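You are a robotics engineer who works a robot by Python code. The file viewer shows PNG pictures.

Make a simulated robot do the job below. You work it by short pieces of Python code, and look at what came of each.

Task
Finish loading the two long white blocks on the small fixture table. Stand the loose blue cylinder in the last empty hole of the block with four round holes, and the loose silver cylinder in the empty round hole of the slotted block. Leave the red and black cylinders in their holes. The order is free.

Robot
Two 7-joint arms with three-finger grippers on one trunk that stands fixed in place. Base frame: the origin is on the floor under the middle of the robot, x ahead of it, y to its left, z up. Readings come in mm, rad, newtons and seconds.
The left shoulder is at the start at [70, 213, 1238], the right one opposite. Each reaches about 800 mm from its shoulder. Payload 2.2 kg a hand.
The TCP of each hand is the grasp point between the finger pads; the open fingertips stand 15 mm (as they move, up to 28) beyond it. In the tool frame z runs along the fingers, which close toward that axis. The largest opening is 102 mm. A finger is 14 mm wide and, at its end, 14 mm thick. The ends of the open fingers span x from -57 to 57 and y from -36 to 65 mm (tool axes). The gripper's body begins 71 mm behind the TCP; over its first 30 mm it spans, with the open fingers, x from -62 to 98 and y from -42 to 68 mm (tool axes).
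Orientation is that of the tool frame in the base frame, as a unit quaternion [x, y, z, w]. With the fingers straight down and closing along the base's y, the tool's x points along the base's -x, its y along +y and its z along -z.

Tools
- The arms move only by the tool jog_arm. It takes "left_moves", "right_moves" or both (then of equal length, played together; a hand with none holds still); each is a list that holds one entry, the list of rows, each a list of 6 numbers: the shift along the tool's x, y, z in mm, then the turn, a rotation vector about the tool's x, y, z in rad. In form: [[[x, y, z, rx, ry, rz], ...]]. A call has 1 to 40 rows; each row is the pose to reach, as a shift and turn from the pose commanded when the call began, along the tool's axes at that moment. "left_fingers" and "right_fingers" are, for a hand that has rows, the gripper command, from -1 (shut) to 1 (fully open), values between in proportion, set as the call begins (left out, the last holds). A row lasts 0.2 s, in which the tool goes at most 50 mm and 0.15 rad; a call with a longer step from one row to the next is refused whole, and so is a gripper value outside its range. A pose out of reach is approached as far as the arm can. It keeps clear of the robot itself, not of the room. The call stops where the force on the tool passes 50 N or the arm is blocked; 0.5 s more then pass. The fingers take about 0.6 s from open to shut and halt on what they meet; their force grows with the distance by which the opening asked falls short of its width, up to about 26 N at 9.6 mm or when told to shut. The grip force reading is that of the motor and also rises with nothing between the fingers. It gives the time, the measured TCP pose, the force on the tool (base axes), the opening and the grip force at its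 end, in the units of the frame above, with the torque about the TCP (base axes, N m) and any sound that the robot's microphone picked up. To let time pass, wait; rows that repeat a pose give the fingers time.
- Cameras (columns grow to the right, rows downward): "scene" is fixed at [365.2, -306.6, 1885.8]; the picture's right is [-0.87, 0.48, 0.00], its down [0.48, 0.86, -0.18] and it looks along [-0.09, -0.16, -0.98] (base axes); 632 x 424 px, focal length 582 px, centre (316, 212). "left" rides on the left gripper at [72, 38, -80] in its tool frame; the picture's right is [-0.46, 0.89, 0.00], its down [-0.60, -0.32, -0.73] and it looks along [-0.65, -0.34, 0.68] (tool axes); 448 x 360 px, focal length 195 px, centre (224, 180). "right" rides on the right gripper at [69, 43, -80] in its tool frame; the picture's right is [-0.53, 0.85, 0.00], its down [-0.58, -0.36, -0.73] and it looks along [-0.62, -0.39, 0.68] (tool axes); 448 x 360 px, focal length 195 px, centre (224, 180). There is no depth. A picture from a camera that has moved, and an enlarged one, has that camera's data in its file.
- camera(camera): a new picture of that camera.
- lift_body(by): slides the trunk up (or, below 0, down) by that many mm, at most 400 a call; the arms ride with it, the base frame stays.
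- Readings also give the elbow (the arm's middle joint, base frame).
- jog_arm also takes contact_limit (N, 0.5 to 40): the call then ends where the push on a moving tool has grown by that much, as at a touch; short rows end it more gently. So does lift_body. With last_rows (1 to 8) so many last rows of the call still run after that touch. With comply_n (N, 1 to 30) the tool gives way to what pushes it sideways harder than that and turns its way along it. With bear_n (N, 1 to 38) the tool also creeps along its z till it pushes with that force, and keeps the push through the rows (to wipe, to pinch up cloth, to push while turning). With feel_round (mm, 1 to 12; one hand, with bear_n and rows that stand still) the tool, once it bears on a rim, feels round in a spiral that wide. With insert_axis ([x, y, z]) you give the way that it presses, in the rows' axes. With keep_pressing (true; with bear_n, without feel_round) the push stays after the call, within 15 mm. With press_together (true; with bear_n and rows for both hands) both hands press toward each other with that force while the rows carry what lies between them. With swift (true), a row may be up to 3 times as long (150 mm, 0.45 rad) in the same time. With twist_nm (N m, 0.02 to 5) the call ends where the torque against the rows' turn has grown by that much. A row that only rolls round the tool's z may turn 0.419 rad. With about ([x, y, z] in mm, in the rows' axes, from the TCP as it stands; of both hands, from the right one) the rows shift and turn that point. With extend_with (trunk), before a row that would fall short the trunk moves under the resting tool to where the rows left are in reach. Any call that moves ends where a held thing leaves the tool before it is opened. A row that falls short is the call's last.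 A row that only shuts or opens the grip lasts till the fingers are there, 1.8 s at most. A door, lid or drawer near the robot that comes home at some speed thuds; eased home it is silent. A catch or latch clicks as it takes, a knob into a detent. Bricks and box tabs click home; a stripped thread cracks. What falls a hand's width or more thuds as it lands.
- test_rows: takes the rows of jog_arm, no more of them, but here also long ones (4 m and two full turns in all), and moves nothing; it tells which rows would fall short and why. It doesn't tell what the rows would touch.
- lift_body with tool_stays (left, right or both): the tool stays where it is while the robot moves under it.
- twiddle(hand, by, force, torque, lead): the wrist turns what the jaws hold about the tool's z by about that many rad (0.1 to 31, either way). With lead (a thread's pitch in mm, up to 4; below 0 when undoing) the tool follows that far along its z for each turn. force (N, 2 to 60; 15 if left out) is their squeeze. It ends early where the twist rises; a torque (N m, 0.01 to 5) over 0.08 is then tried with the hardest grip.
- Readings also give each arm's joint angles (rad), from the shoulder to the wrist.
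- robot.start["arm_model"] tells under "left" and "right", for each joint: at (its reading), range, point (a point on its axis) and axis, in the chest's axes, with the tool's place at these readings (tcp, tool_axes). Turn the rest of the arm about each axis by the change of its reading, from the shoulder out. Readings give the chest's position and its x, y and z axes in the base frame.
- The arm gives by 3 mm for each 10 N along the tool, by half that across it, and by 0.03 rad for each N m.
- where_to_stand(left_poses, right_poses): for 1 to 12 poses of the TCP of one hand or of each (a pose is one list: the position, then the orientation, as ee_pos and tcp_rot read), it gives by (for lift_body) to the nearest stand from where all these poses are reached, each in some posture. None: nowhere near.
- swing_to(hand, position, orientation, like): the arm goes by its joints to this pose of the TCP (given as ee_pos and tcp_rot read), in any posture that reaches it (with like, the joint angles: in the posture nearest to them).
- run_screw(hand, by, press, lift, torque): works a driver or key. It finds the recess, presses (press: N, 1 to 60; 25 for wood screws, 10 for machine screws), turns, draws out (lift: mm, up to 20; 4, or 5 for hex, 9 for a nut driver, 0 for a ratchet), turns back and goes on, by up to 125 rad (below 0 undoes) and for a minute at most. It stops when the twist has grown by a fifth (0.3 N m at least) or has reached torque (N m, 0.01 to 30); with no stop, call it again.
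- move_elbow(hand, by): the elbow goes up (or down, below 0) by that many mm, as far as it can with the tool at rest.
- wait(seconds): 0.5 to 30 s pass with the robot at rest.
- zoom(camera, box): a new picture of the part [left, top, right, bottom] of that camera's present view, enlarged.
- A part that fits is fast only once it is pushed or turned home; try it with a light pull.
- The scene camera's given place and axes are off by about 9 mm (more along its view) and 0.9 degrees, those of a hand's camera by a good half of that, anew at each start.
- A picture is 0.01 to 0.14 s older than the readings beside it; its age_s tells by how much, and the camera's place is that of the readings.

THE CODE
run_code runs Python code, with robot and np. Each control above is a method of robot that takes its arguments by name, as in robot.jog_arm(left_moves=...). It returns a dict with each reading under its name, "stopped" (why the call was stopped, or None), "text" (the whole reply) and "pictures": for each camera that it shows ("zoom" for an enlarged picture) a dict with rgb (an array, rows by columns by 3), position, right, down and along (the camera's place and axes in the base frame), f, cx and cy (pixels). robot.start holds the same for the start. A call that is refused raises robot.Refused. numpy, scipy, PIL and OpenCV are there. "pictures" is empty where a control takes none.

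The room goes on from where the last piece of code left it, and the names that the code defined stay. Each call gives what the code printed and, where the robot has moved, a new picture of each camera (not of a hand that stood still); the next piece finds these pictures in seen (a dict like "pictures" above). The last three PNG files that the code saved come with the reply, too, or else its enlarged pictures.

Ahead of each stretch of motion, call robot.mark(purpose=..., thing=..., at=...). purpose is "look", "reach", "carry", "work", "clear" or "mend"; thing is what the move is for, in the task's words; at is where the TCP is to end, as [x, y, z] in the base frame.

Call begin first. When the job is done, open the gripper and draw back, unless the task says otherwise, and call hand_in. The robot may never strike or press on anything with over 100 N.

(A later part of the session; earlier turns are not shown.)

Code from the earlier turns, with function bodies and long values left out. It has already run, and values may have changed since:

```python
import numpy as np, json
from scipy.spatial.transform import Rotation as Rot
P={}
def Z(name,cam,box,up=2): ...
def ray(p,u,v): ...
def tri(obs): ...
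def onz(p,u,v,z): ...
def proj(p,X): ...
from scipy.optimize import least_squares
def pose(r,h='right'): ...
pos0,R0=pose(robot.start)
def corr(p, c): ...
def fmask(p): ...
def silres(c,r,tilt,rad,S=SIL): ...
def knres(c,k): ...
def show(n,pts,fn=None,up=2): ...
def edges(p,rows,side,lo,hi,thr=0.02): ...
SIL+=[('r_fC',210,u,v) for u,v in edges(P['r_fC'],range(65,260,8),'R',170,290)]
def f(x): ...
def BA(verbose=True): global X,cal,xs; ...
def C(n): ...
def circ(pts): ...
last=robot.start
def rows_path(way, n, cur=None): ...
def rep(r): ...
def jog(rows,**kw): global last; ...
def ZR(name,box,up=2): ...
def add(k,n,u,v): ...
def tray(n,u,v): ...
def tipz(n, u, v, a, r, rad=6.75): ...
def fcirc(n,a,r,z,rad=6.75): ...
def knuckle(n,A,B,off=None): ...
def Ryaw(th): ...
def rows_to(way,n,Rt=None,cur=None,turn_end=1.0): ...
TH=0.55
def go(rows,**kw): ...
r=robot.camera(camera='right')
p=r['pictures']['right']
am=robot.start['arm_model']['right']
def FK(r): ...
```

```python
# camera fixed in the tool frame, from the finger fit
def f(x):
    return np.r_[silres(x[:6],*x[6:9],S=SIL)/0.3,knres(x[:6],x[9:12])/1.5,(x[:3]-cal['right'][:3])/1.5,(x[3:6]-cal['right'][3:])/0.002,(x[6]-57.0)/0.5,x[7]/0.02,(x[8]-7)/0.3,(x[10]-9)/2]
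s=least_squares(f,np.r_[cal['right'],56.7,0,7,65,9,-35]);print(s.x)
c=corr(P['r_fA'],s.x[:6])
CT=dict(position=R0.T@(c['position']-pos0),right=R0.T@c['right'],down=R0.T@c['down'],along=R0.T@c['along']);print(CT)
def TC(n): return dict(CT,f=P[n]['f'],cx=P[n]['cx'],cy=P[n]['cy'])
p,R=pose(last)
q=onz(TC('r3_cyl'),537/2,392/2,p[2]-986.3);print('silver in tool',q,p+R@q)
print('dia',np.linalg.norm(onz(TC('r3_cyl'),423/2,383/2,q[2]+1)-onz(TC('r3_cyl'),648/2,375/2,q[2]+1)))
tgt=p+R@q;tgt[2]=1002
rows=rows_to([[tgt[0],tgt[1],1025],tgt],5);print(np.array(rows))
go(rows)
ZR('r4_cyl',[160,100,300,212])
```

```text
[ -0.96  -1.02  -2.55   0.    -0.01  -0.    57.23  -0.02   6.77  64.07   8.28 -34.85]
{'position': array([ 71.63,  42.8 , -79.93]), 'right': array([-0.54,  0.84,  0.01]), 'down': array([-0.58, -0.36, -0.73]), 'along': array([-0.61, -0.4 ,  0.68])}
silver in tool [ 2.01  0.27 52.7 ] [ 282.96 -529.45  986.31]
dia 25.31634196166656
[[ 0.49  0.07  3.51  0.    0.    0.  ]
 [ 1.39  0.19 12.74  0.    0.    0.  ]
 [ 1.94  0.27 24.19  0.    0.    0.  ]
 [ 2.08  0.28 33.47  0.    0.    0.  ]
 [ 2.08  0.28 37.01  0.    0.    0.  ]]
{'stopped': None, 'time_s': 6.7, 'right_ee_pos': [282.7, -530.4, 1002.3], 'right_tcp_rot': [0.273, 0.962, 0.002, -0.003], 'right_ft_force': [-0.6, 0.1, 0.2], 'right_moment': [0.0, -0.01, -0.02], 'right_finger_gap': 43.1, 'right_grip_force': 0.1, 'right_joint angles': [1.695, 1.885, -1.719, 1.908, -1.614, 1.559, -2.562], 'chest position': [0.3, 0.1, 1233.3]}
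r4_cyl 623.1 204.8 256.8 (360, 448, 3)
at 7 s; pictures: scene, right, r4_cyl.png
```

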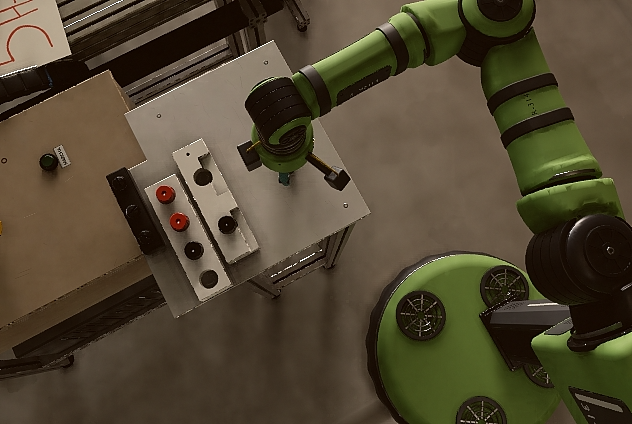

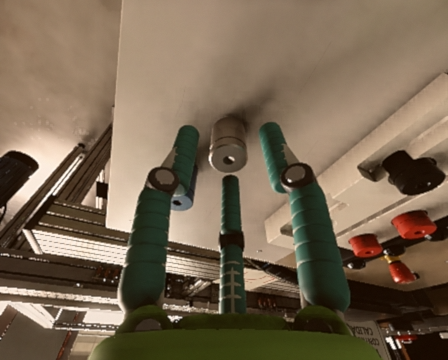

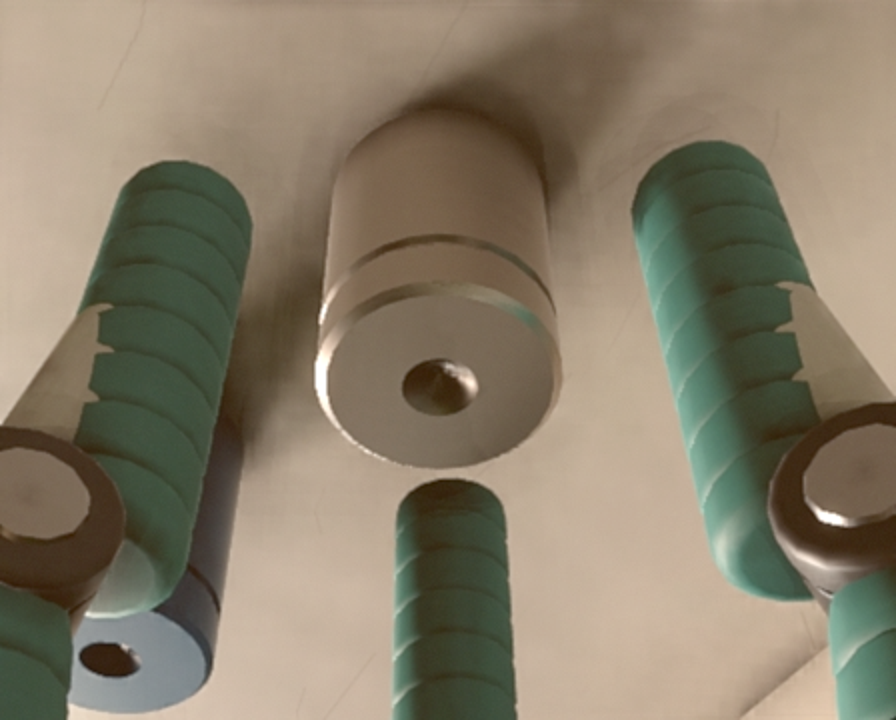

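```python
p,R=pose(last)
q=onz(TC('r4_cyl'),440/2,387/2,p[2]-986.3);print('silver in tool',q,p+R@q)
print('dia',np.linalg.norm(onz(TC('r4_cyl'),315/2,378/2,q[2]+1)-onz(TC('r4_cyl'),563/2,368/2,q[2]+1)))
if np.linalg.norm(q[:2])<2.5:
    jog([[0,0,0,0,0,0]],right_fingers=-0.75)
    ZR('r5_cyl',[160,100,300,212])
```

```text
silver in tool [ 0.35 -0.32 16.  ] [ 282.16 -530.4   986.3 ]
dia 25.158070364301896
{'stopped': None, 'time_s': 7.2, 'right_ee_pos': [282.6, -530.4, 1002.2], 'right_tcp_rot': [0.273, 0.962, 0.002, -0.003], 'right_ft_force': [-0.1, -0.1, 0.2], 'right_moment': [-0.01, -0.03, 0.01], 'right_finger_gap': 22.3, 'right_grip_force': 25.7, 'right_joint angles': [1.695, 1.885, -1.719, 1.908, -1.613, 1.559, -2.564], 'chest position': [0.2, 0.2, 1233.3]}
r5_cyl 623.1 204.8 256.8 (360, 448, 3)
at 7 s; pictures: scene, right, r5_cyl.png
```

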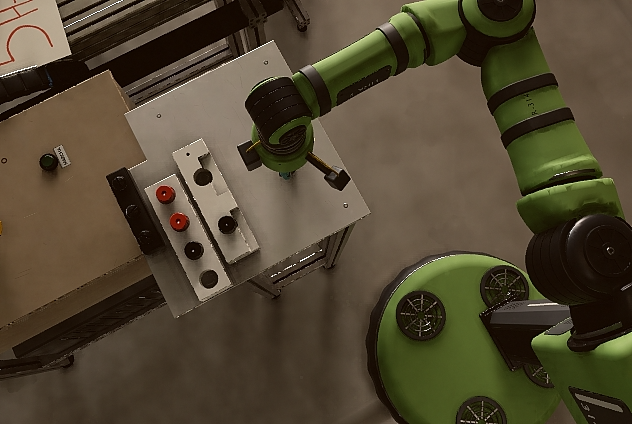

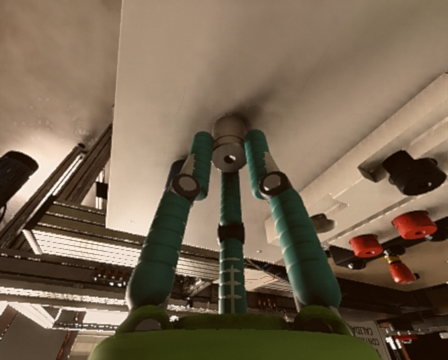

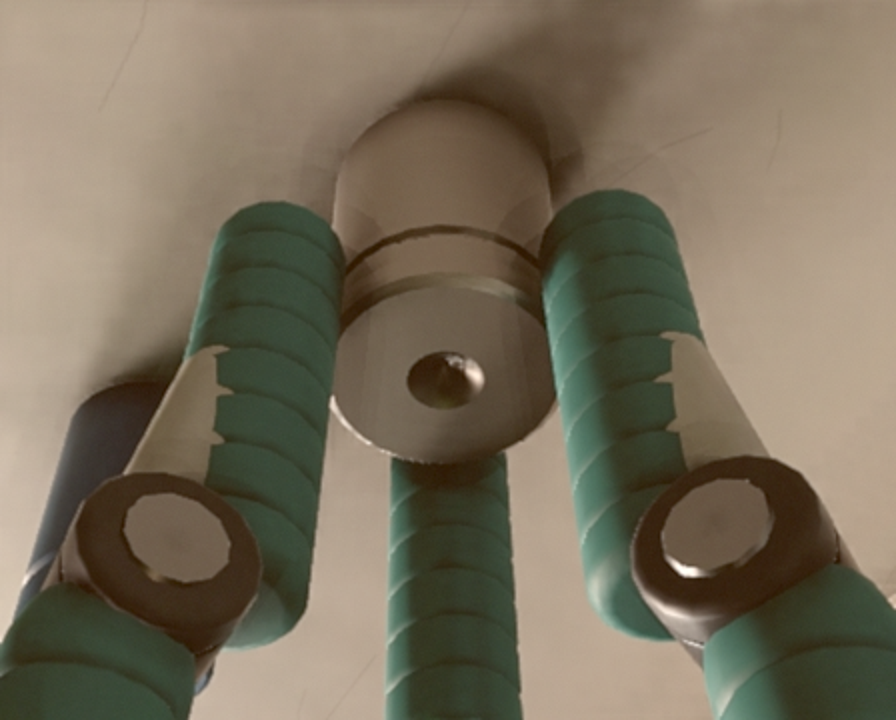

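```python
print('held top',onz(TC('r5_cyl'),446/2,380/2,16))
zs=X['pin'][2]
pts=np.array([onz(C('s_slot'),u/2,v/2,zs) for u,v in [(401,572),(420,510),(470,468),(508,460),(430,642),(510,678),(570,661),(600,637)]])
hs=circ(pts);print(hs)
H1=hs[0]
robot.mark(purpose='carry',thing='silver cylinder to the empty round hole of the slotted block',at=[float(H1[0]),float(H1[1]),1010])
rows=rows_to([[282.6,-530.4,1075],[H1[0]-10,H1[1]+3,1085],[H1[0],H1[1],1048]],11,Ryaw(TH));print(np.array(rows))
go(rows)
ZR('r6_h',[170,75,290,171]);ZR('r6_w',[130,60,380,260])
```

```text
held top [ 0.82  0.68 16.  ]
(array([ 411.  , -570.52]), np.float64(14.667804153921452), np.float64(0.0833737434106331))
[[  -0.07    0.03   -3.59    0.     -0.     -0.  ]
 [  -1.49    0.43  -13.94    0.     -0.     -0.  ]
 [  -7.46    2.01  -29.17    0.     -0.     -0.  ]
 [ -20.81    5.48  -45.13    0.     -0.     -0.  ]
 [ -40.74   10.6   -57.68    0.     -0.     -0.  ]
 [ -64.01   16.57  -65.12    0.     -0.     -0.  ]
 [ -87.3    22.52  -67.29    0.     -0.     -0.  ]
 [-107.62   27.7   -64.55    0.     -0.01   -0.  ]
 [-122.08   31.39  -57.73    0.     -0.01   -0.  ]
 [-128.73   33.08  -49.95    0.     -0.01   -0.  ]
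 [-130.02   33.4   -46.62    0.     -0.01   -0.  ]]
{'stopped': None, 'time_s': 9.9, 'right_ee_pos': [409.6, -569.4, 1048.1], 'right_tcp_rot': [0.269, 0.963, -0.003, 0.002], 'right_ft_force': [0.0, 0.3, -1.1], 'right_moment': [0.02, 0.01, 0.01], 'right_finger_gap': 22.3, 'right_grip_force': 25.8, 'right_joint angles': [1.639, 1.443, -1.553, 1.333, -1.588, 1.653, -2.705], 'chest position': [0.3, 0.0, 1233.3]}
r6_h 726.9 201.6 392.8 (360, 448, 3)
r6_w 348.9 168.4 215.8 (360, 448, 3)
at 10 s; pictures: scene, right, r6_h.png, r6_w.png
```

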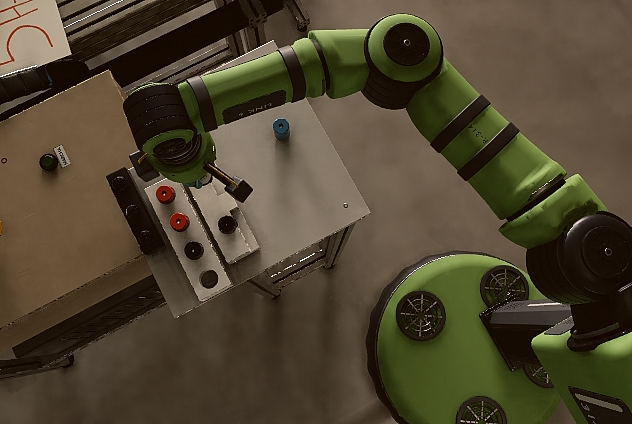

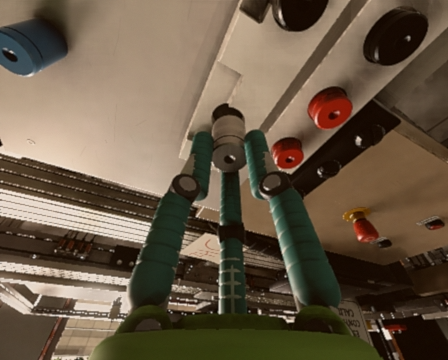

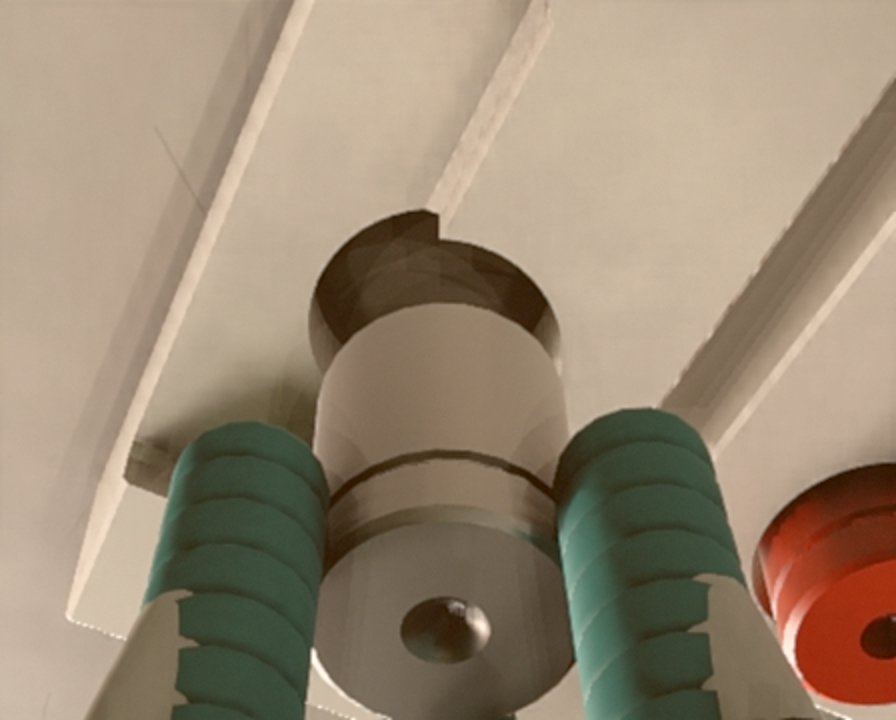

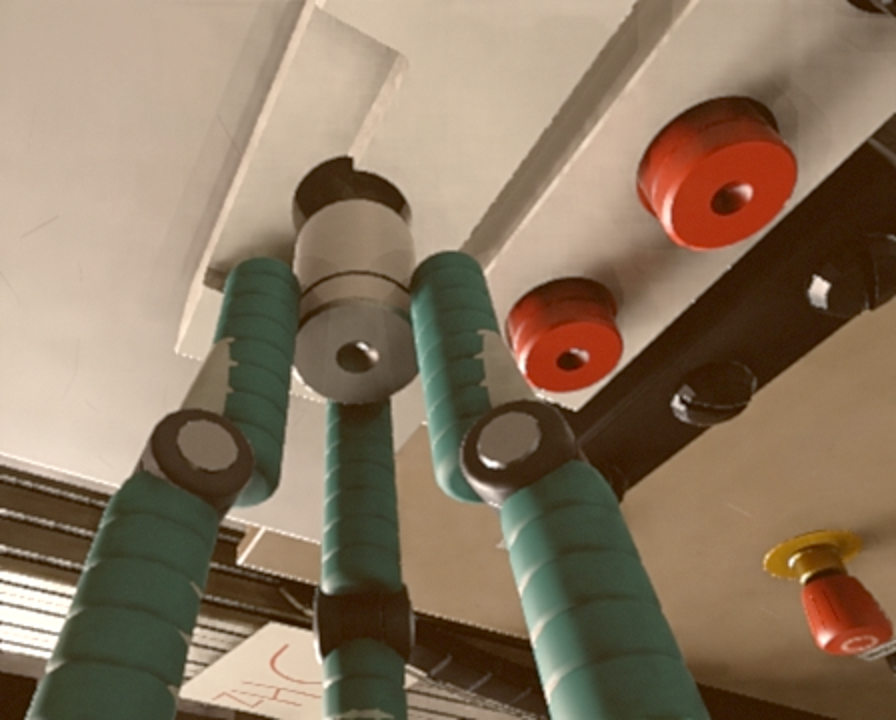

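```python
p,R=pose(last);n='r6_h'
print('held top',onz(TC(n),446/2,630/2,16))
top=[(439,238),(470,243),(500,256),(525,276),(545,300),(556,325),(561,350)]
low=[(425,209),(400,213),(370,226),(340,250),(318,283),(309,318),(312,345)]
def g(y,zt):
    a=[np.linalg.norm(onz(TC(n),u/2,v/2,zt)[:2]-y[:2])-y[3] for u,v in top]
    b=[np.linalg.norm(onz(TC(n),u/2,v/2,zt+y[2])[:2]-y[:2])-y[3] for u,v in low]
    return np.array(a+b)
for zt in (p[2]-979.2-1.5,p[2]-979.2,p[2]-979.2+1.5):
    s=least_squares(g,[0,0,9,14.6],args=(zt,));print(zt,s.x,np.std(s.fun),p+R@np.r_[s.x[:2],zt])
bot=np.array([onz(TC(n),u/2,v/2,50.0) for u,v in [(340,350),(370,322),(400,308),(445,302),(490,309),(520,326),(548,356)]]);print('cyl bottom',circ(bot))
print('red in base',[p+R@onz(TC('r6_w'),u/2,v/2,p[2]-994.2) for u,v in [(573,359),(731,198)]],X['red1'],X['red2'])
print('corner',p+R@onz(TC(n),68/2,620/2,p[2]-979.2),X['slotc1'])
```

```text
held top [ 0.78  0.69 16.  ]
67.39999999999986 [-2.35 -2.36  6.88 14.28] 0.08565187766371733 [ 410.53 -573.1   980.73]
68.89999999999986 [-3.1  -2.82  6.95 14.42] 0.08652391212090624 [ 410.94 -573.89  979.23]
70.39999999999986 [-3.85 -3.28  7.02 14.57] 0.08739594657809659 [ 411.35 -574.69  977.74]
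cyl bottom (array([0.78, 0.48]), np.float64(12.4070945358675), np.float64(0.03880171193733302))
red in base [array([ 473.4 , -573.84,  994.37]), array([ 473.56, -525.15,  994.04])] [ 473.96 -570.87  994.05] [ 473.78 -521.66  994.  ]
corner [ 384.85 -630.12  979.56] [ 385.12 -627.38  979.05]
at 10 s; pictures: none, as the robot has not moved
```

```python
for n in ('r3_cyl','r4_cyl','r5_cyl','r6_h'):
    t,R=P[n]['tcp'];print(n,R.T@(P[n]['position']-t),R.T@P[n]['along']*100,R.T@P[n]['right']*100,P[n]['position'])
print([onz(C('r6_w'),u/2,v/2,994.2) for u,v in [(573,359),(731,198)]])
ZR('r6_b',[0,5,100,85]);ZR('r6_k',[340,0,448,87])
print(proj(C('r6_b'),X['blue'])*2,proj(C('r6_k'),X['black'])*2, FK(last),last['right_ee_pos'])
```

```text
r3_cyl [ 68.5   42.06 -78.27] [-62.02 -38.88  68.13] [-53.27  84.63  -0.18] [ 248.9 -459.3 1117.6]
r4_cyl [ 67.99  43.75 -79.94] [-61.95 -39.15  68.05] [-53.45  84.52  -0.04] [ 248.2 -457.9 1082.8]
r5_cyl [ 67.94  43.66 -80.04] [-61.94 -39.13  68.06] [-53.47  84.5   -0.07] [ 248.1 -458.  1082.8]
r6_h [ 68.11  42.51 -79.37] [-61.87 -38.96  68.21] [-53.37  84.57  -0.12] [ 373.2 -497.2 1126.9]
[array([ 474.97, -573.16,  994.2 ]), array([ 474.7 , -524.05,  994.2 ])]
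r6_b 872.3 1003.5 784.8 (360, 448, 3)
r6_k 805.7 -478.9 744.8 (360, 448, 3)
[ 94.58 424.77] [563.95 290.37] [ 410.17 -569.15 1048.16] [409.6, -569.4, 1048.1]
at 10 s; pictures: r6_b.png, r6_k.png
```

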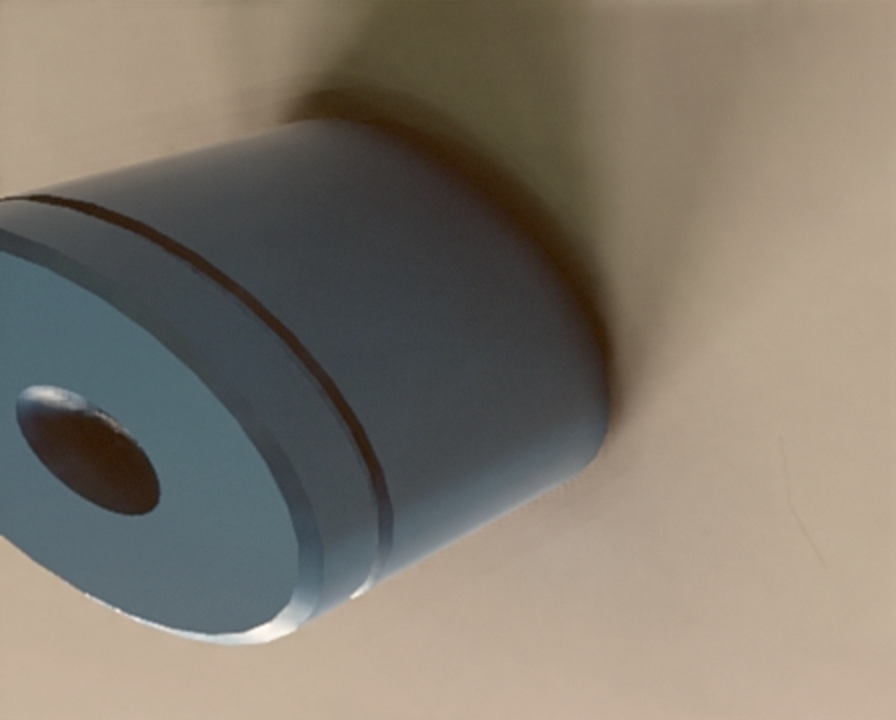

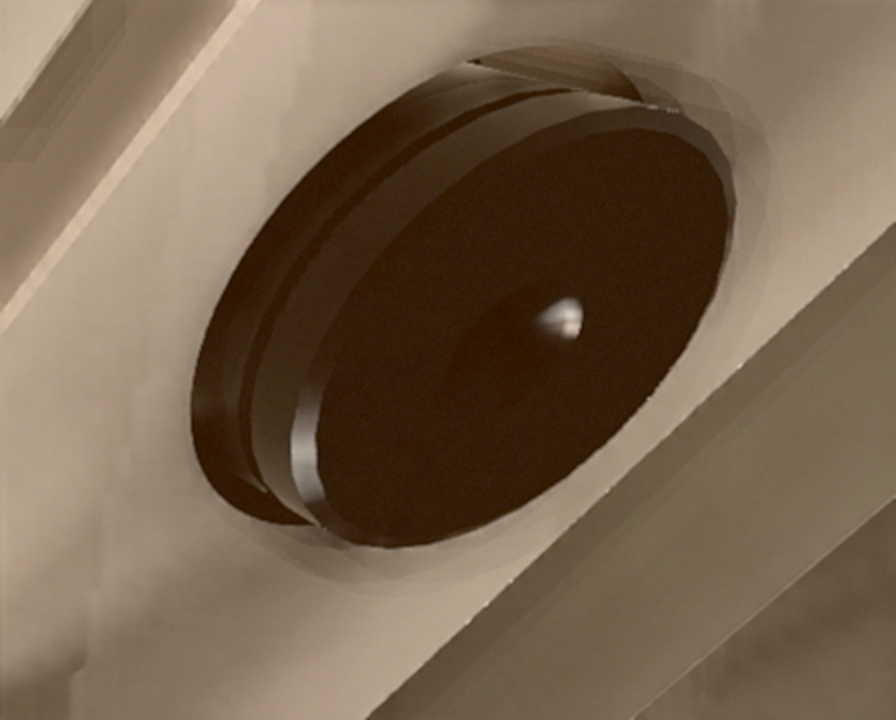

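```python
def resect(obs,p,R):
    def g(y):
        R2=Rot.from_rotvec(y[3:]).as_matrix()@R;t=p+y[:3];o=[]
        for k,n,u,v in obs:
            Y=R2.T@(X[k]-t);o+=list((proj(TC(n),Y)-[u/2,v/2])/P[n]['f']*(Y-CT['position'])@np.eye(2) if False else (proj(TC(n),Y)-[u/2,v/2])/P[n]['f']*((Y-CT['position'])@CT['along'])/0.4)
        return np.r_[o,y[:3]/2.5,y[3:]/0.006]
    s=least_squares(g,np.zeros(6));y=s.x
    print('shift',y[:3],'rot',y[3:]*1000,'res',s.fun[:-6]*0.4)
    return p+y[:3],Rot.from_rotvec(y[3:]).as_matrix()@R
p,R=pose(last)
p2,R2=resect([('blue','r6_b',88,450),('black','r6_k',514,342),('red1','r6_w',573,359),('red2','r6_w',731,198),('slotc1','r6_h',68,620)],p,R)
print(p2,R2[:,2]*1000,'hole in tool',R2.T@(np.r_[H1,979.1]-p2))
```

```text
shift [-0.61  2.7   0.28] rot [  8.75 -10.86  10.43] res [ 0.49  0.23  0.89 -0.13 -0.45 -0.06 -0.33 -0.12 -0.59  0.04]
[ 408.99 -566.7  1048.38] [  13.12    1.98 -999.91] hole in tool [-2.96 -2.85 69.29]
at 10 s; pictures: none, as the robot has not moved
```

```python
go([[-1.5,-1.3,3,0,0,0],[-3.3,-2.9,9,0,0,0],[-3.8,-3.3,14,0,0,0]],contact_limit=4)
ZR('r7_h',[180,85,280,165])
```

```text
{'stopped': None, 'time_s': 11.2, 'right_ee_pos': [411.5, -574.0, 1035.5], 'right_tcp_rot': [0.269, 0.963, -0.003, 0.002], 'right_ft_force': [0.8, -0.1, -0.5], 'right_moment': [0.02, -0.02, 0.01], 'right_finger_gap': 22.3, 'right_grip_force': 25.4, 'right_joint angles': [1.607, 1.435, -1.566, 1.304, -1.583, 1.609, -2.726], 'chest position': [0.4, 0.0, 1233.3]}
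r7_h 872.3 197.1 426.4 (360, 448, 3)
at 11 s; pictures: scene, right, r7_h.png
```

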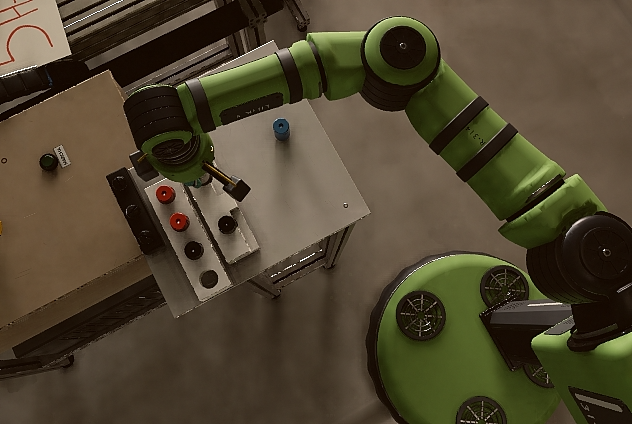

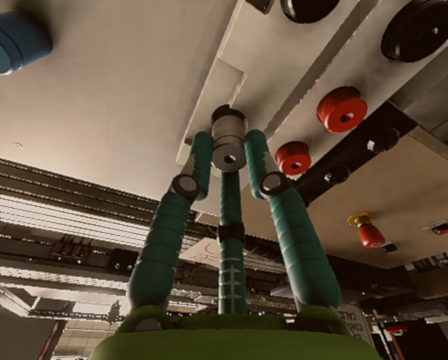

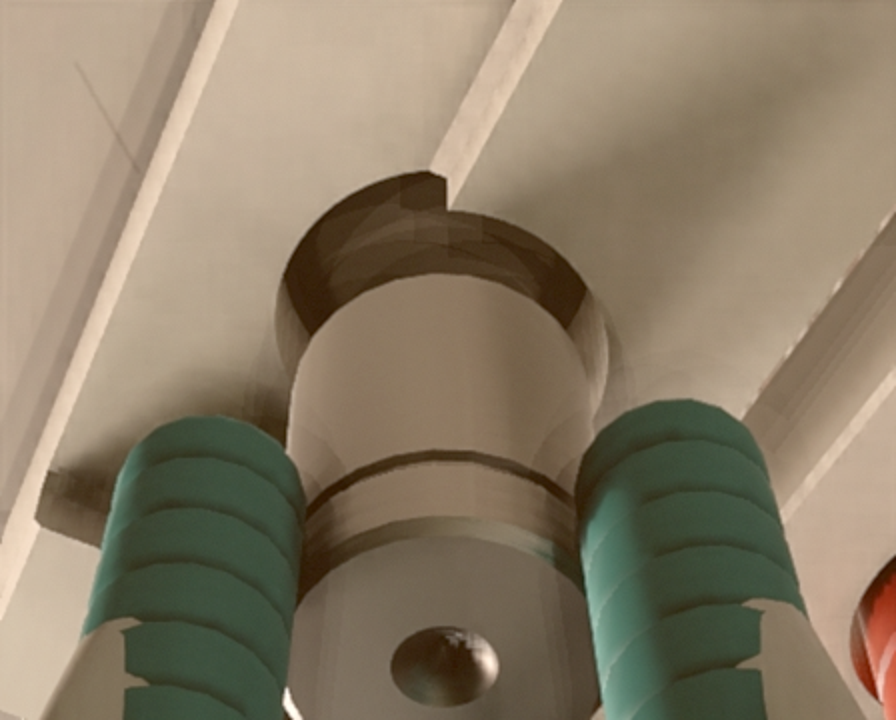

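```python
p,R=pose(last);n='r7_h'
top=[(447,209),(490,215),(530,234),(565,262),(588,292),(603,325),(608,360),(603,395)]
low=[(430,171),(400,175),(360,191),(320,220),(290,260),(277,300),(276,335),(283,365)]
for zt in (p[2]-979.0-1,p[2]-979.0,p[2]-979.0+1):
    s=least_squares(g,[0,0,7,14.6],args=(zt,));print(zt,s.x,np.std(s.fun))
s=least_squares(g,[0,0,7,14.6],args=(p[2]-979.0,))
off=s.x[:2]-[0.5,0.3];print('off',off)
if np.linalg.norm(off)<1.5:
    dx,dy=map(float,off)
    rows=[[dx,dy,z,0,0,0] for z in (3,7,12,17,21,23.5,25,26.5,28,29)]
    go(rows,contact_limit=3)
    print(last['text'])
    ZR('r8_h',[160,90,300,202])
```

```text
55.5 [ 0.91  0.52  6.91 14.68] 0.08411924517531091
56.5 [ 0.39  0.21  6.96 14.79] 0.08474036713655866
57.5 [-0.13 -0.1   7.02 14.9 ] 0.08536148909780109
off [-0.11 -0.09]
{'stopped': "stopped in row 3 (right hand): the force on the tool changed by as much as was asked; the commanded pose now lies on the row's line, as far along as the tool got", 'time_s': 12.3, 'right_ee_pos': [413.2, -575.4, 1030.8], 'right_tcp_rot': [0.27, 0.963, -0.002, 0.001], 'right_ft_force': [-0.1, -0.2, -1.0], 'right_moment': [-0.01, -0.03, -0.03], 'right_finger_gap': 22.3, 'right_grip_force': 26.1, 'right_joint angles': [1.599, 1.433, -1.564, 1.3, -1.58, 1.604, -2.73], 'chest position': [0.9, -0.3, 1233.2]}
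time_s: 12.3
left_ee_pos: [343.2, -65.8, 1269.4]
left_tcp_rot: [-0.001, 1.0, -0.001, -0.001]
left_ft_force: [0.2, -0.3, 0.0]
left_moment: [0.01, 0.03, 0.0]
left_finger_gap: 100.1
left_grip_force: 0.1
left_joint angles: [2.135, 0.056, -1.358, 1.504, -1.007, 1.815, -1.559]
left_elbow: [321.9, 203.2, 1399.0]
right_ee_pos: [413.2, -575.4, 1030.8]
right_tcp_rot: [0.27, 0.963, -0.002, 0.001]
right_ft_force: [-0.1, -0.2, -1.0]
right_moment: [-0.01, -0.03, -0.03]
right_finger_gap: 22.3
right_grip_force: 26.1
right_joint angles: [1.599, 1.433, -1.564, 1.3, -1.58, 1.604, -2.73]
right_elbow: [140.5, -504.9, 1237.1]
right joints allow a turn about the tool's z of: [5.585, -0.175]
trunk travel left (down, up): [-771.0, 169.0]
chest position: [0.9, -0.3, 1233.2]
chest axes: [[1.0, 0.0, -0.0005], [0.0, 1.0, 0.0004], [0.0005, -0.0004, 1.0]]
stopped in row 3 (right hand): the force on the tool changed by as much as was asked; the commanded pose now lies on the row's line, as far along as the tool got
r8_h 623.1 204.8 288.8 (360, 448, 3)
at 12 s; pictures: scene, right, r8_h.png
```

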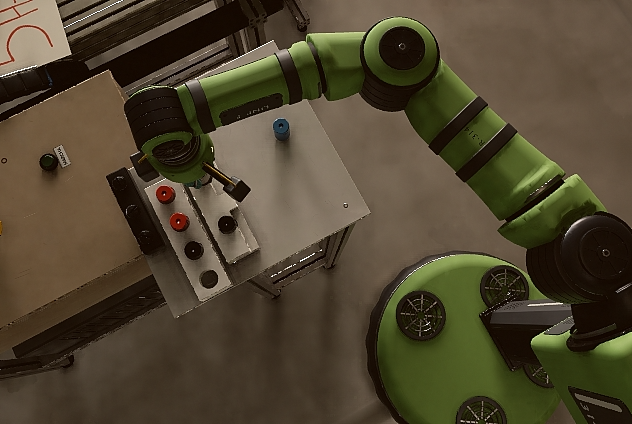

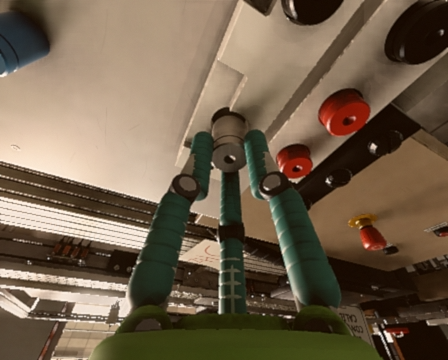

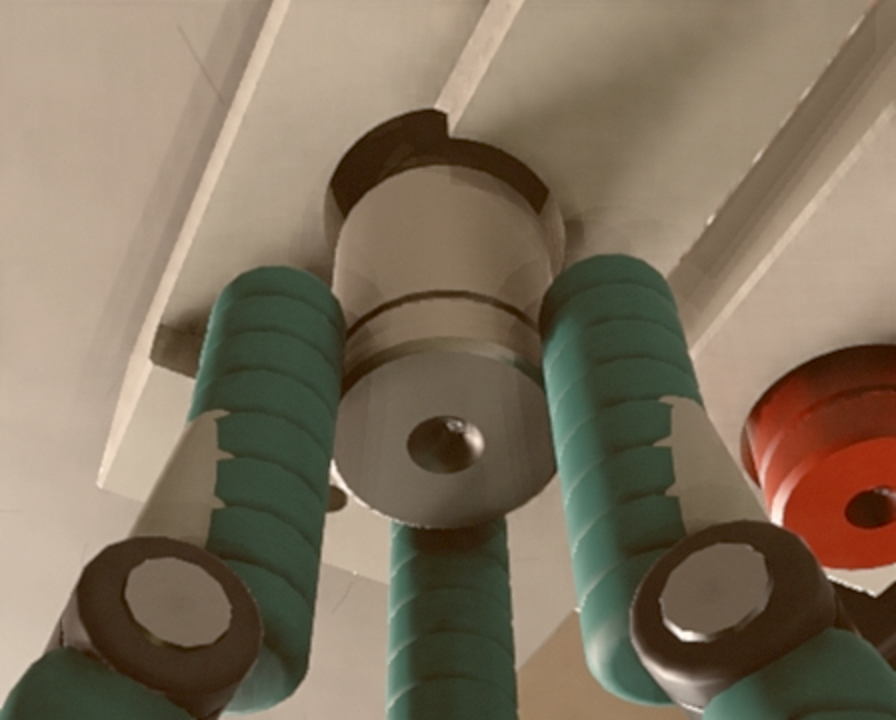

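```python
ZR('r8_z',[190,90,270,154])
p,R=pose(last);print(P['r8_z']['position'],P['r7_h']['position'])
print(R.T@(np.array([411.5,-574.0,1030.8])-p))
```

```text
r8_z 1090.3 190.4 504.8 (360, 448, 3)
[ 375.1 -502.5 1109.9] [ 376.1 -501.8 1112.3]
[ 2.18  0.31 -0.01]
at 12 s; pictures: r8_z.png
```

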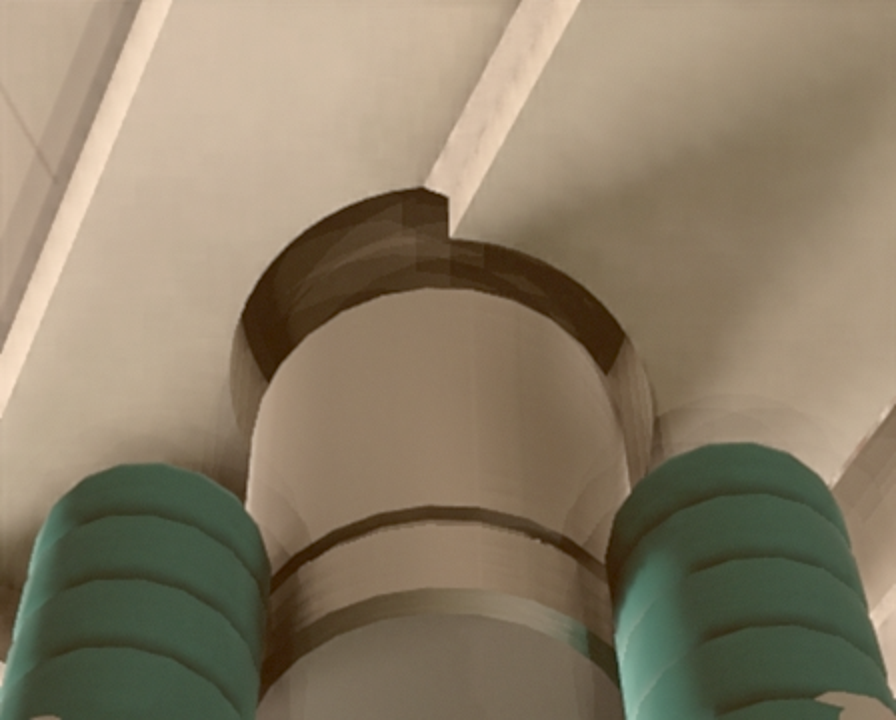

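```python
n='r8_z'
top=[(449,238),(500,244),(550,264),(595,297),(625,334),(645,375),(654,420),(650,460)]
low=[(423,187),(380,194),(330,216),(280,256),(245,307),(231,355),(233,400),(245,440)]
for zt in (50,51,52,53,54):
    s=least_squares(g,[0,0,7,14.6],args=(zt,));print(zt,s.x,np.std(s.fun))
for zb in (50,51):
    bot=np.array([onz(TC(n),u/2,v/2,zb) for u,v in [(270,383),(300,344),(350,308),(400,291),(445,288),(500,295),(550,317),(585,346),(607,375)]]);print('cyl bottom',zb,circ(bot))
```

```text
50 [ 1.54  1.04  6.96 14.52] 0.058824661498362546
51 [ 1.    0.72  7.01 14.63] 0.0592773987626646
52 [ 0.46  0.4   7.07 14.75] 0.05973013602696718
53 [-0.08  0.08  7.12 14.86] 0.060182873291270186
54 [-0.62 -0.24  7.18 14.97] 0.06063561055557383
cyl bottom 50 (array([0.12, 0.23]), np.float64(12.810051157433715), np.float64(0.024403192028407746))
cyl bottom 51 (array([-0.43, -0.09]), np.float64(12.908642247783767), np.float64(0.024591008398579476))
at 12 s; pictures: none, as the robot has not moved
```

```python
dx,dy=1.5,0.85
rows=[[dx,dy,z,0,0,0] for z in (-0.3,1,4,8,12,16,18.5,20.5,22,23.5,25)]
go(rows,contact_limit=3.5)
ZR('r9_h',[160,90,300,202])
```

```text
{'stopped': "stopped in row 11 (right hand): the force on the tool changed by as much as was asked; the commanded pose now lies on the row's line, as far along as the tool got", 'time_s': 15.0, 'right_ee_pos': [411.8, -574.8, 1012.4], 'right_tcp_rot': [0.27, 0.963, -0.003, 0.001], 'right_ft_force': [0.2, 0.3, 0.4], 'right_moment': [0.01, 0.01, 0.02], 'right_finger_gap': 22.3, 'right_grip_force': 25.6, 'right_joint angles': [1.553, 1.436, -1.578, 1.311, -1.573, 1.545, -2.723], 'chest position': [0.4, 0.0, 1233.3]}
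r9_h 623.1 204.8 288.8 (360, 448, 3)
at 15 s; pictures: scene, right, r9_h.png
```

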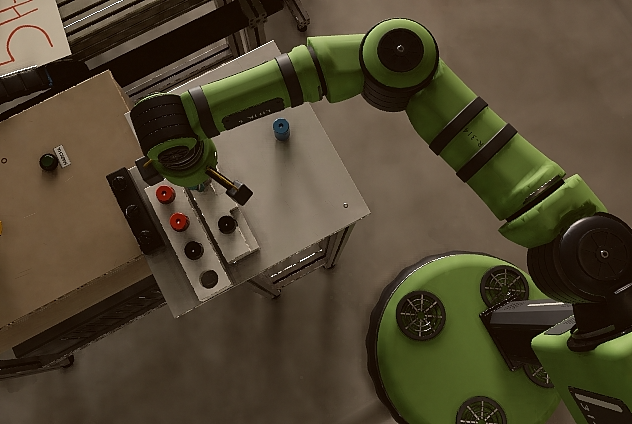

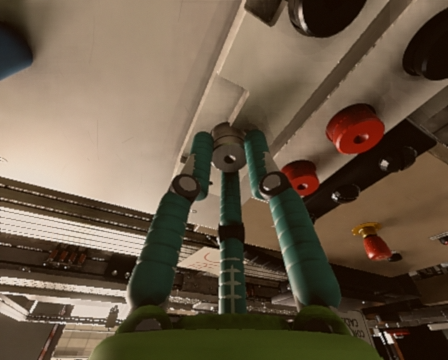

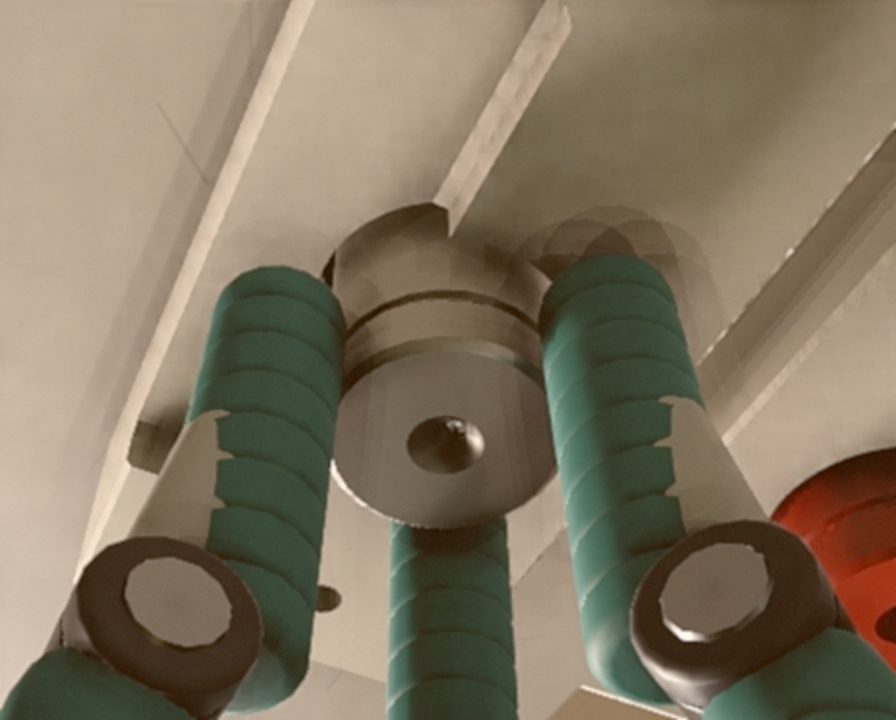

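```python
print('black in slotted block',tri([(C('s_mid'),980/2,527/2),(C('r_slot'),811/2,255/2),(C('r_four'),155/2,373/2)]))
print('black in four',tri([(C('s_four'),455/2,180/2),(C('r_four'),422/2,585/2)]), 'pin',X['pin'])
n='r9_h'
a=tray
# rim corner of the slot, seen in three views, gives the depth gone
for n,u,v in (('r7_h',447,209),('r8_z',449,238),('r9_h',449,235)):
    print(n,[np.round(onz(TC(n),u/2,v/2,z),1).tolist() for z in ((55.5,) if n=='r7_h' else (51,) if n=='r8_z' else (29,30,31,32,33))])
```

```text
black in slotted block (array([ 410.65, -484.  ,  991.44]), [0.2, 0.1, 0.2])
black in four (array([ 473.11, -471.82,  992.46]), [0.1, 0.1]) pin [ 415.36 -614.56  979.18]
r7_h [[13.2, 8.8, 55.5]]
r8_z [[13.1, 8.9, 51.0]]
r9_h [[14.1, 9.3, 29.0], [13.6, 9.0, 30.0], [13.1, 8.7, 31.0], [12.6, 8.4, 32.0], [12.0, 8.1, 33.0]]
at 15 s; pictures: none, as the robot has not moved
```

```python
p,R=pose(last)
rows=rows_to([[p[0],p[1],1085],[275,-586,1090],[264.2,-587.3,1030]],11,Ryaw(TH))
print(np.array(rows));t=robot.test_rows(right_moves=[rows])['text'];print(t)
if 'every row' in t:
    robot.mark(purpose='clear',thing='silver cylinder',at=[float(p[0]),float(p[1]),1050])
    jog([[0,0,0,0,0,0]],right_fingers=-0.1)
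    robot.mark(purpose='reach',thing='loose blue cylinder',at=[264.2,-587.3,1002])
    go(rows_to([[p[0],p[1],1085],[275,-586,1090],[264.2,-587.3,1030]],11,Ryaw(TH)))
    ZR('r10_c',[160,80,300,192]);z=Z('s_slot2','scene',[160,130,265,200]);z['kind']='scene'
```

```text
[[  0.1   -0.1   -3.99  -0.     0.     0.  ]
 [  1.78  -1.42 -15.41  -0.     0.     0.  ]
 [  8.68  -6.56 -31.51  -0.     0.     0.  ]
 [ 23.18 -17.22 -46.55  -0.     0.     0.  ]
 [ 43.41 -32.02 -56.07  -0.     0.     0.  ]
 [ 65.89 -48.43 -58.84  -0.     0.     0.  ]
 [ 87.34 -64.06 -54.89  -0.     0.     0.  ]
 [104.57 -76.61 -45.02  -0.     0.     0.  ]
 [114.92 -84.14 -32.02  -0.     0.     0.  ]
 [118.79 -86.97 -21.45  -0.01   0.     0.  ]
 [119.52 -87.5  -17.57  -0.01   0.     0.  ]]
every row is in reach
{'stopped': None, 'time_s': 15.6, 'right_ee_pos': [411.6, -574.9, 1012.3], 'right_tcp_rot': [0.27, 0.963, -0.002, 0.001], 'right_ft_force': [-1.0, 0.3, -0.4], 'right_moment': [0.0, -0.02, 0.02], 'right_finger_gap': 43.7, 'right_grip_force': 0.0, 'right_joint angles': [1.553, 1.438, -1.578, 1.311, -1.573, 1.545, -2.723], 'chest position': [0.3, 0.1, 1233.3]}
{'stopped': None, 'time_s': 18.3, 'right_ee_pos': [264.1, -586.0, 1030.4], 'right_tcp_rot': [0.274, 0.962, -0.003, 0.0], 'right_ft_force': [-0.8, 0.4, 0.2], 'right_moment': [-0.03, 0.0, -0.04], 'right_finger_gap': 43.7, 'right_grip_force': 0.0, 'right_joint angles': [1.576, 1.911, -1.529, 1.731, -1.571, 1.616, -2.768], 'chest position': [-0.4, 0.1, 1229.7]}
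r10_c 623.1 204.8 320.8 (360, 448, 3)
s_slot2 3505.9 939.0 494.9 (424, 632, 3)
at 18 s; pictures: scene, right, r10_c.png, s_slot2.png
```

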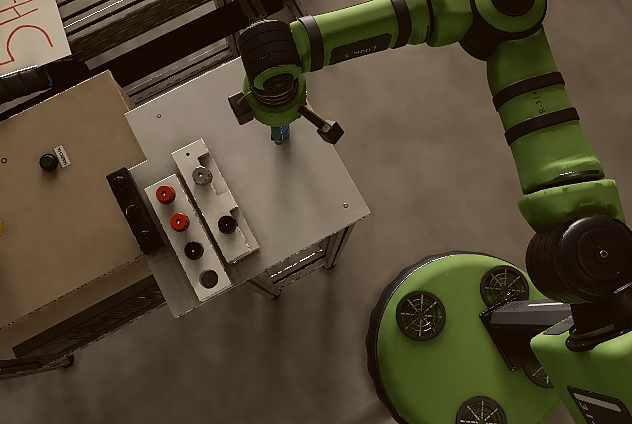

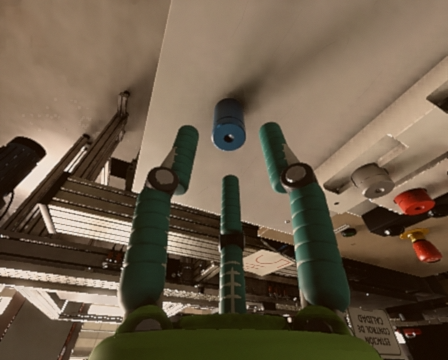

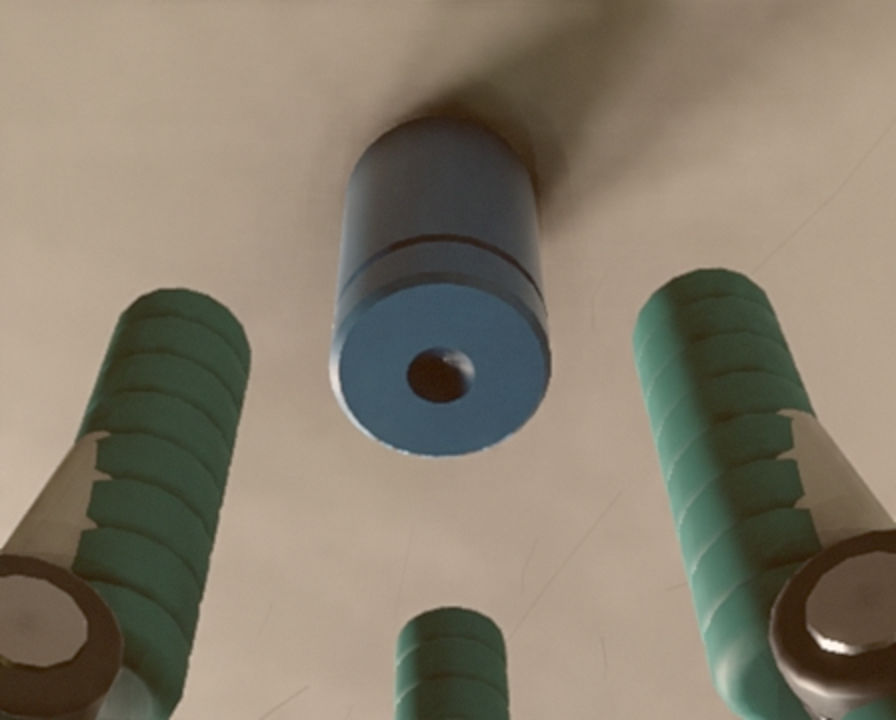

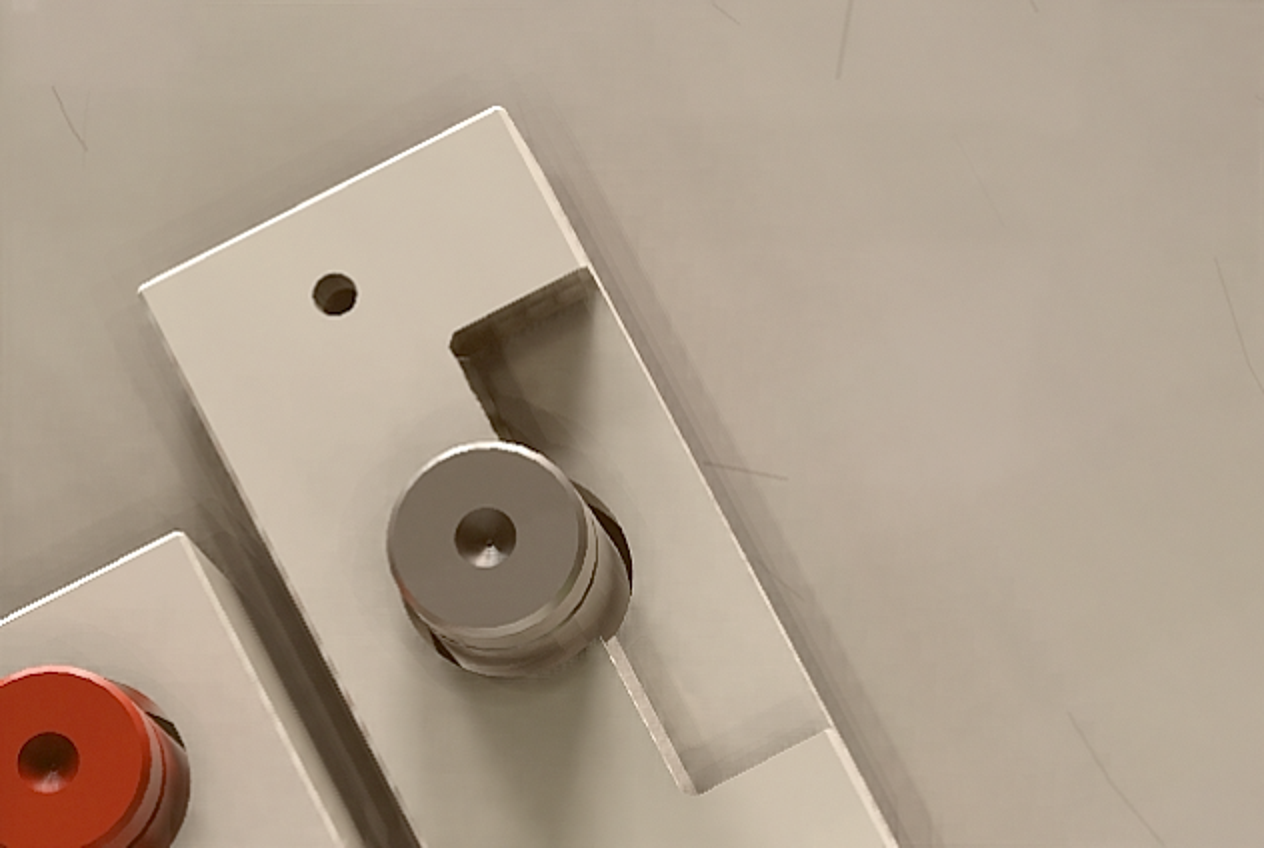

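```python
p,R=pose(last)
q=onz(TC('r10_c'),440.5/2,375/2,p[2]-986.3);print('blue in tool',q,p+R@q)
print('dia',np.linalg.norm(onz(TC('r10_c'),329/2,368/2,q[2]+1)-onz(TC('r10_c'),552/2,362/2,q[2]+1)))
d=np.array([q[0]-0.5,q[1]-0.4,q[2]-16]);print(d)
rows=[[float(d[0]*a),float(d[1]*a),float(d[2]*b),0,0,0] for a,b in ((0.4,0.15),(0.9,0.5),(1,0.85),(1,1))]
go(rows)
ZR('r11_c',[160,100,300,212])
im=P['r11_c']['rgb'].astype(float);m=((im[...,2]-im[...,0])>18)&(im[...,2]>im[...,1]*0.95)
p,R=pose(last)
# the centre hole of the top face: dark blob near the middle
sub=im[165:222,190:252].sum(2);yy,xx=np.nonzero(sub<np.percentile(sub,15));print(xx.mean()+190,yy.mean()+165)
```

```text
blue in tool [-1.97 -1.47 44.1 ] [ 264.93 -588.54  986.31]
dia 26.418682344757848
[-2.47 -1.87 28.1 ]
{'stopped': None, 'time_s': 19.5, 'right_ee_pos': [266.3, -589.2, 1001.7], 'right_tcp_rot': [0.273, 0.962, -0.003, 0.0], 'right_ft_force': [0.0, -0.3, -0.5], 'right_moment': [0.0, -0.01, 0.02], 'right_finger_gap': 43.7, 'right_grip_force': 0.1, 'right_joint angles': [1.543, 1.904, -1.6, 1.717, -1.574, 1.513, -2.773], 'chest position': [-0.4, 0.1, 1229.7]}
r11_c 623.1 204.8 256.8 (360, 448, 3)
217.92745098039217 196.69411764705882
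at 19 s; pictures: scene, right, r11_c.png
```

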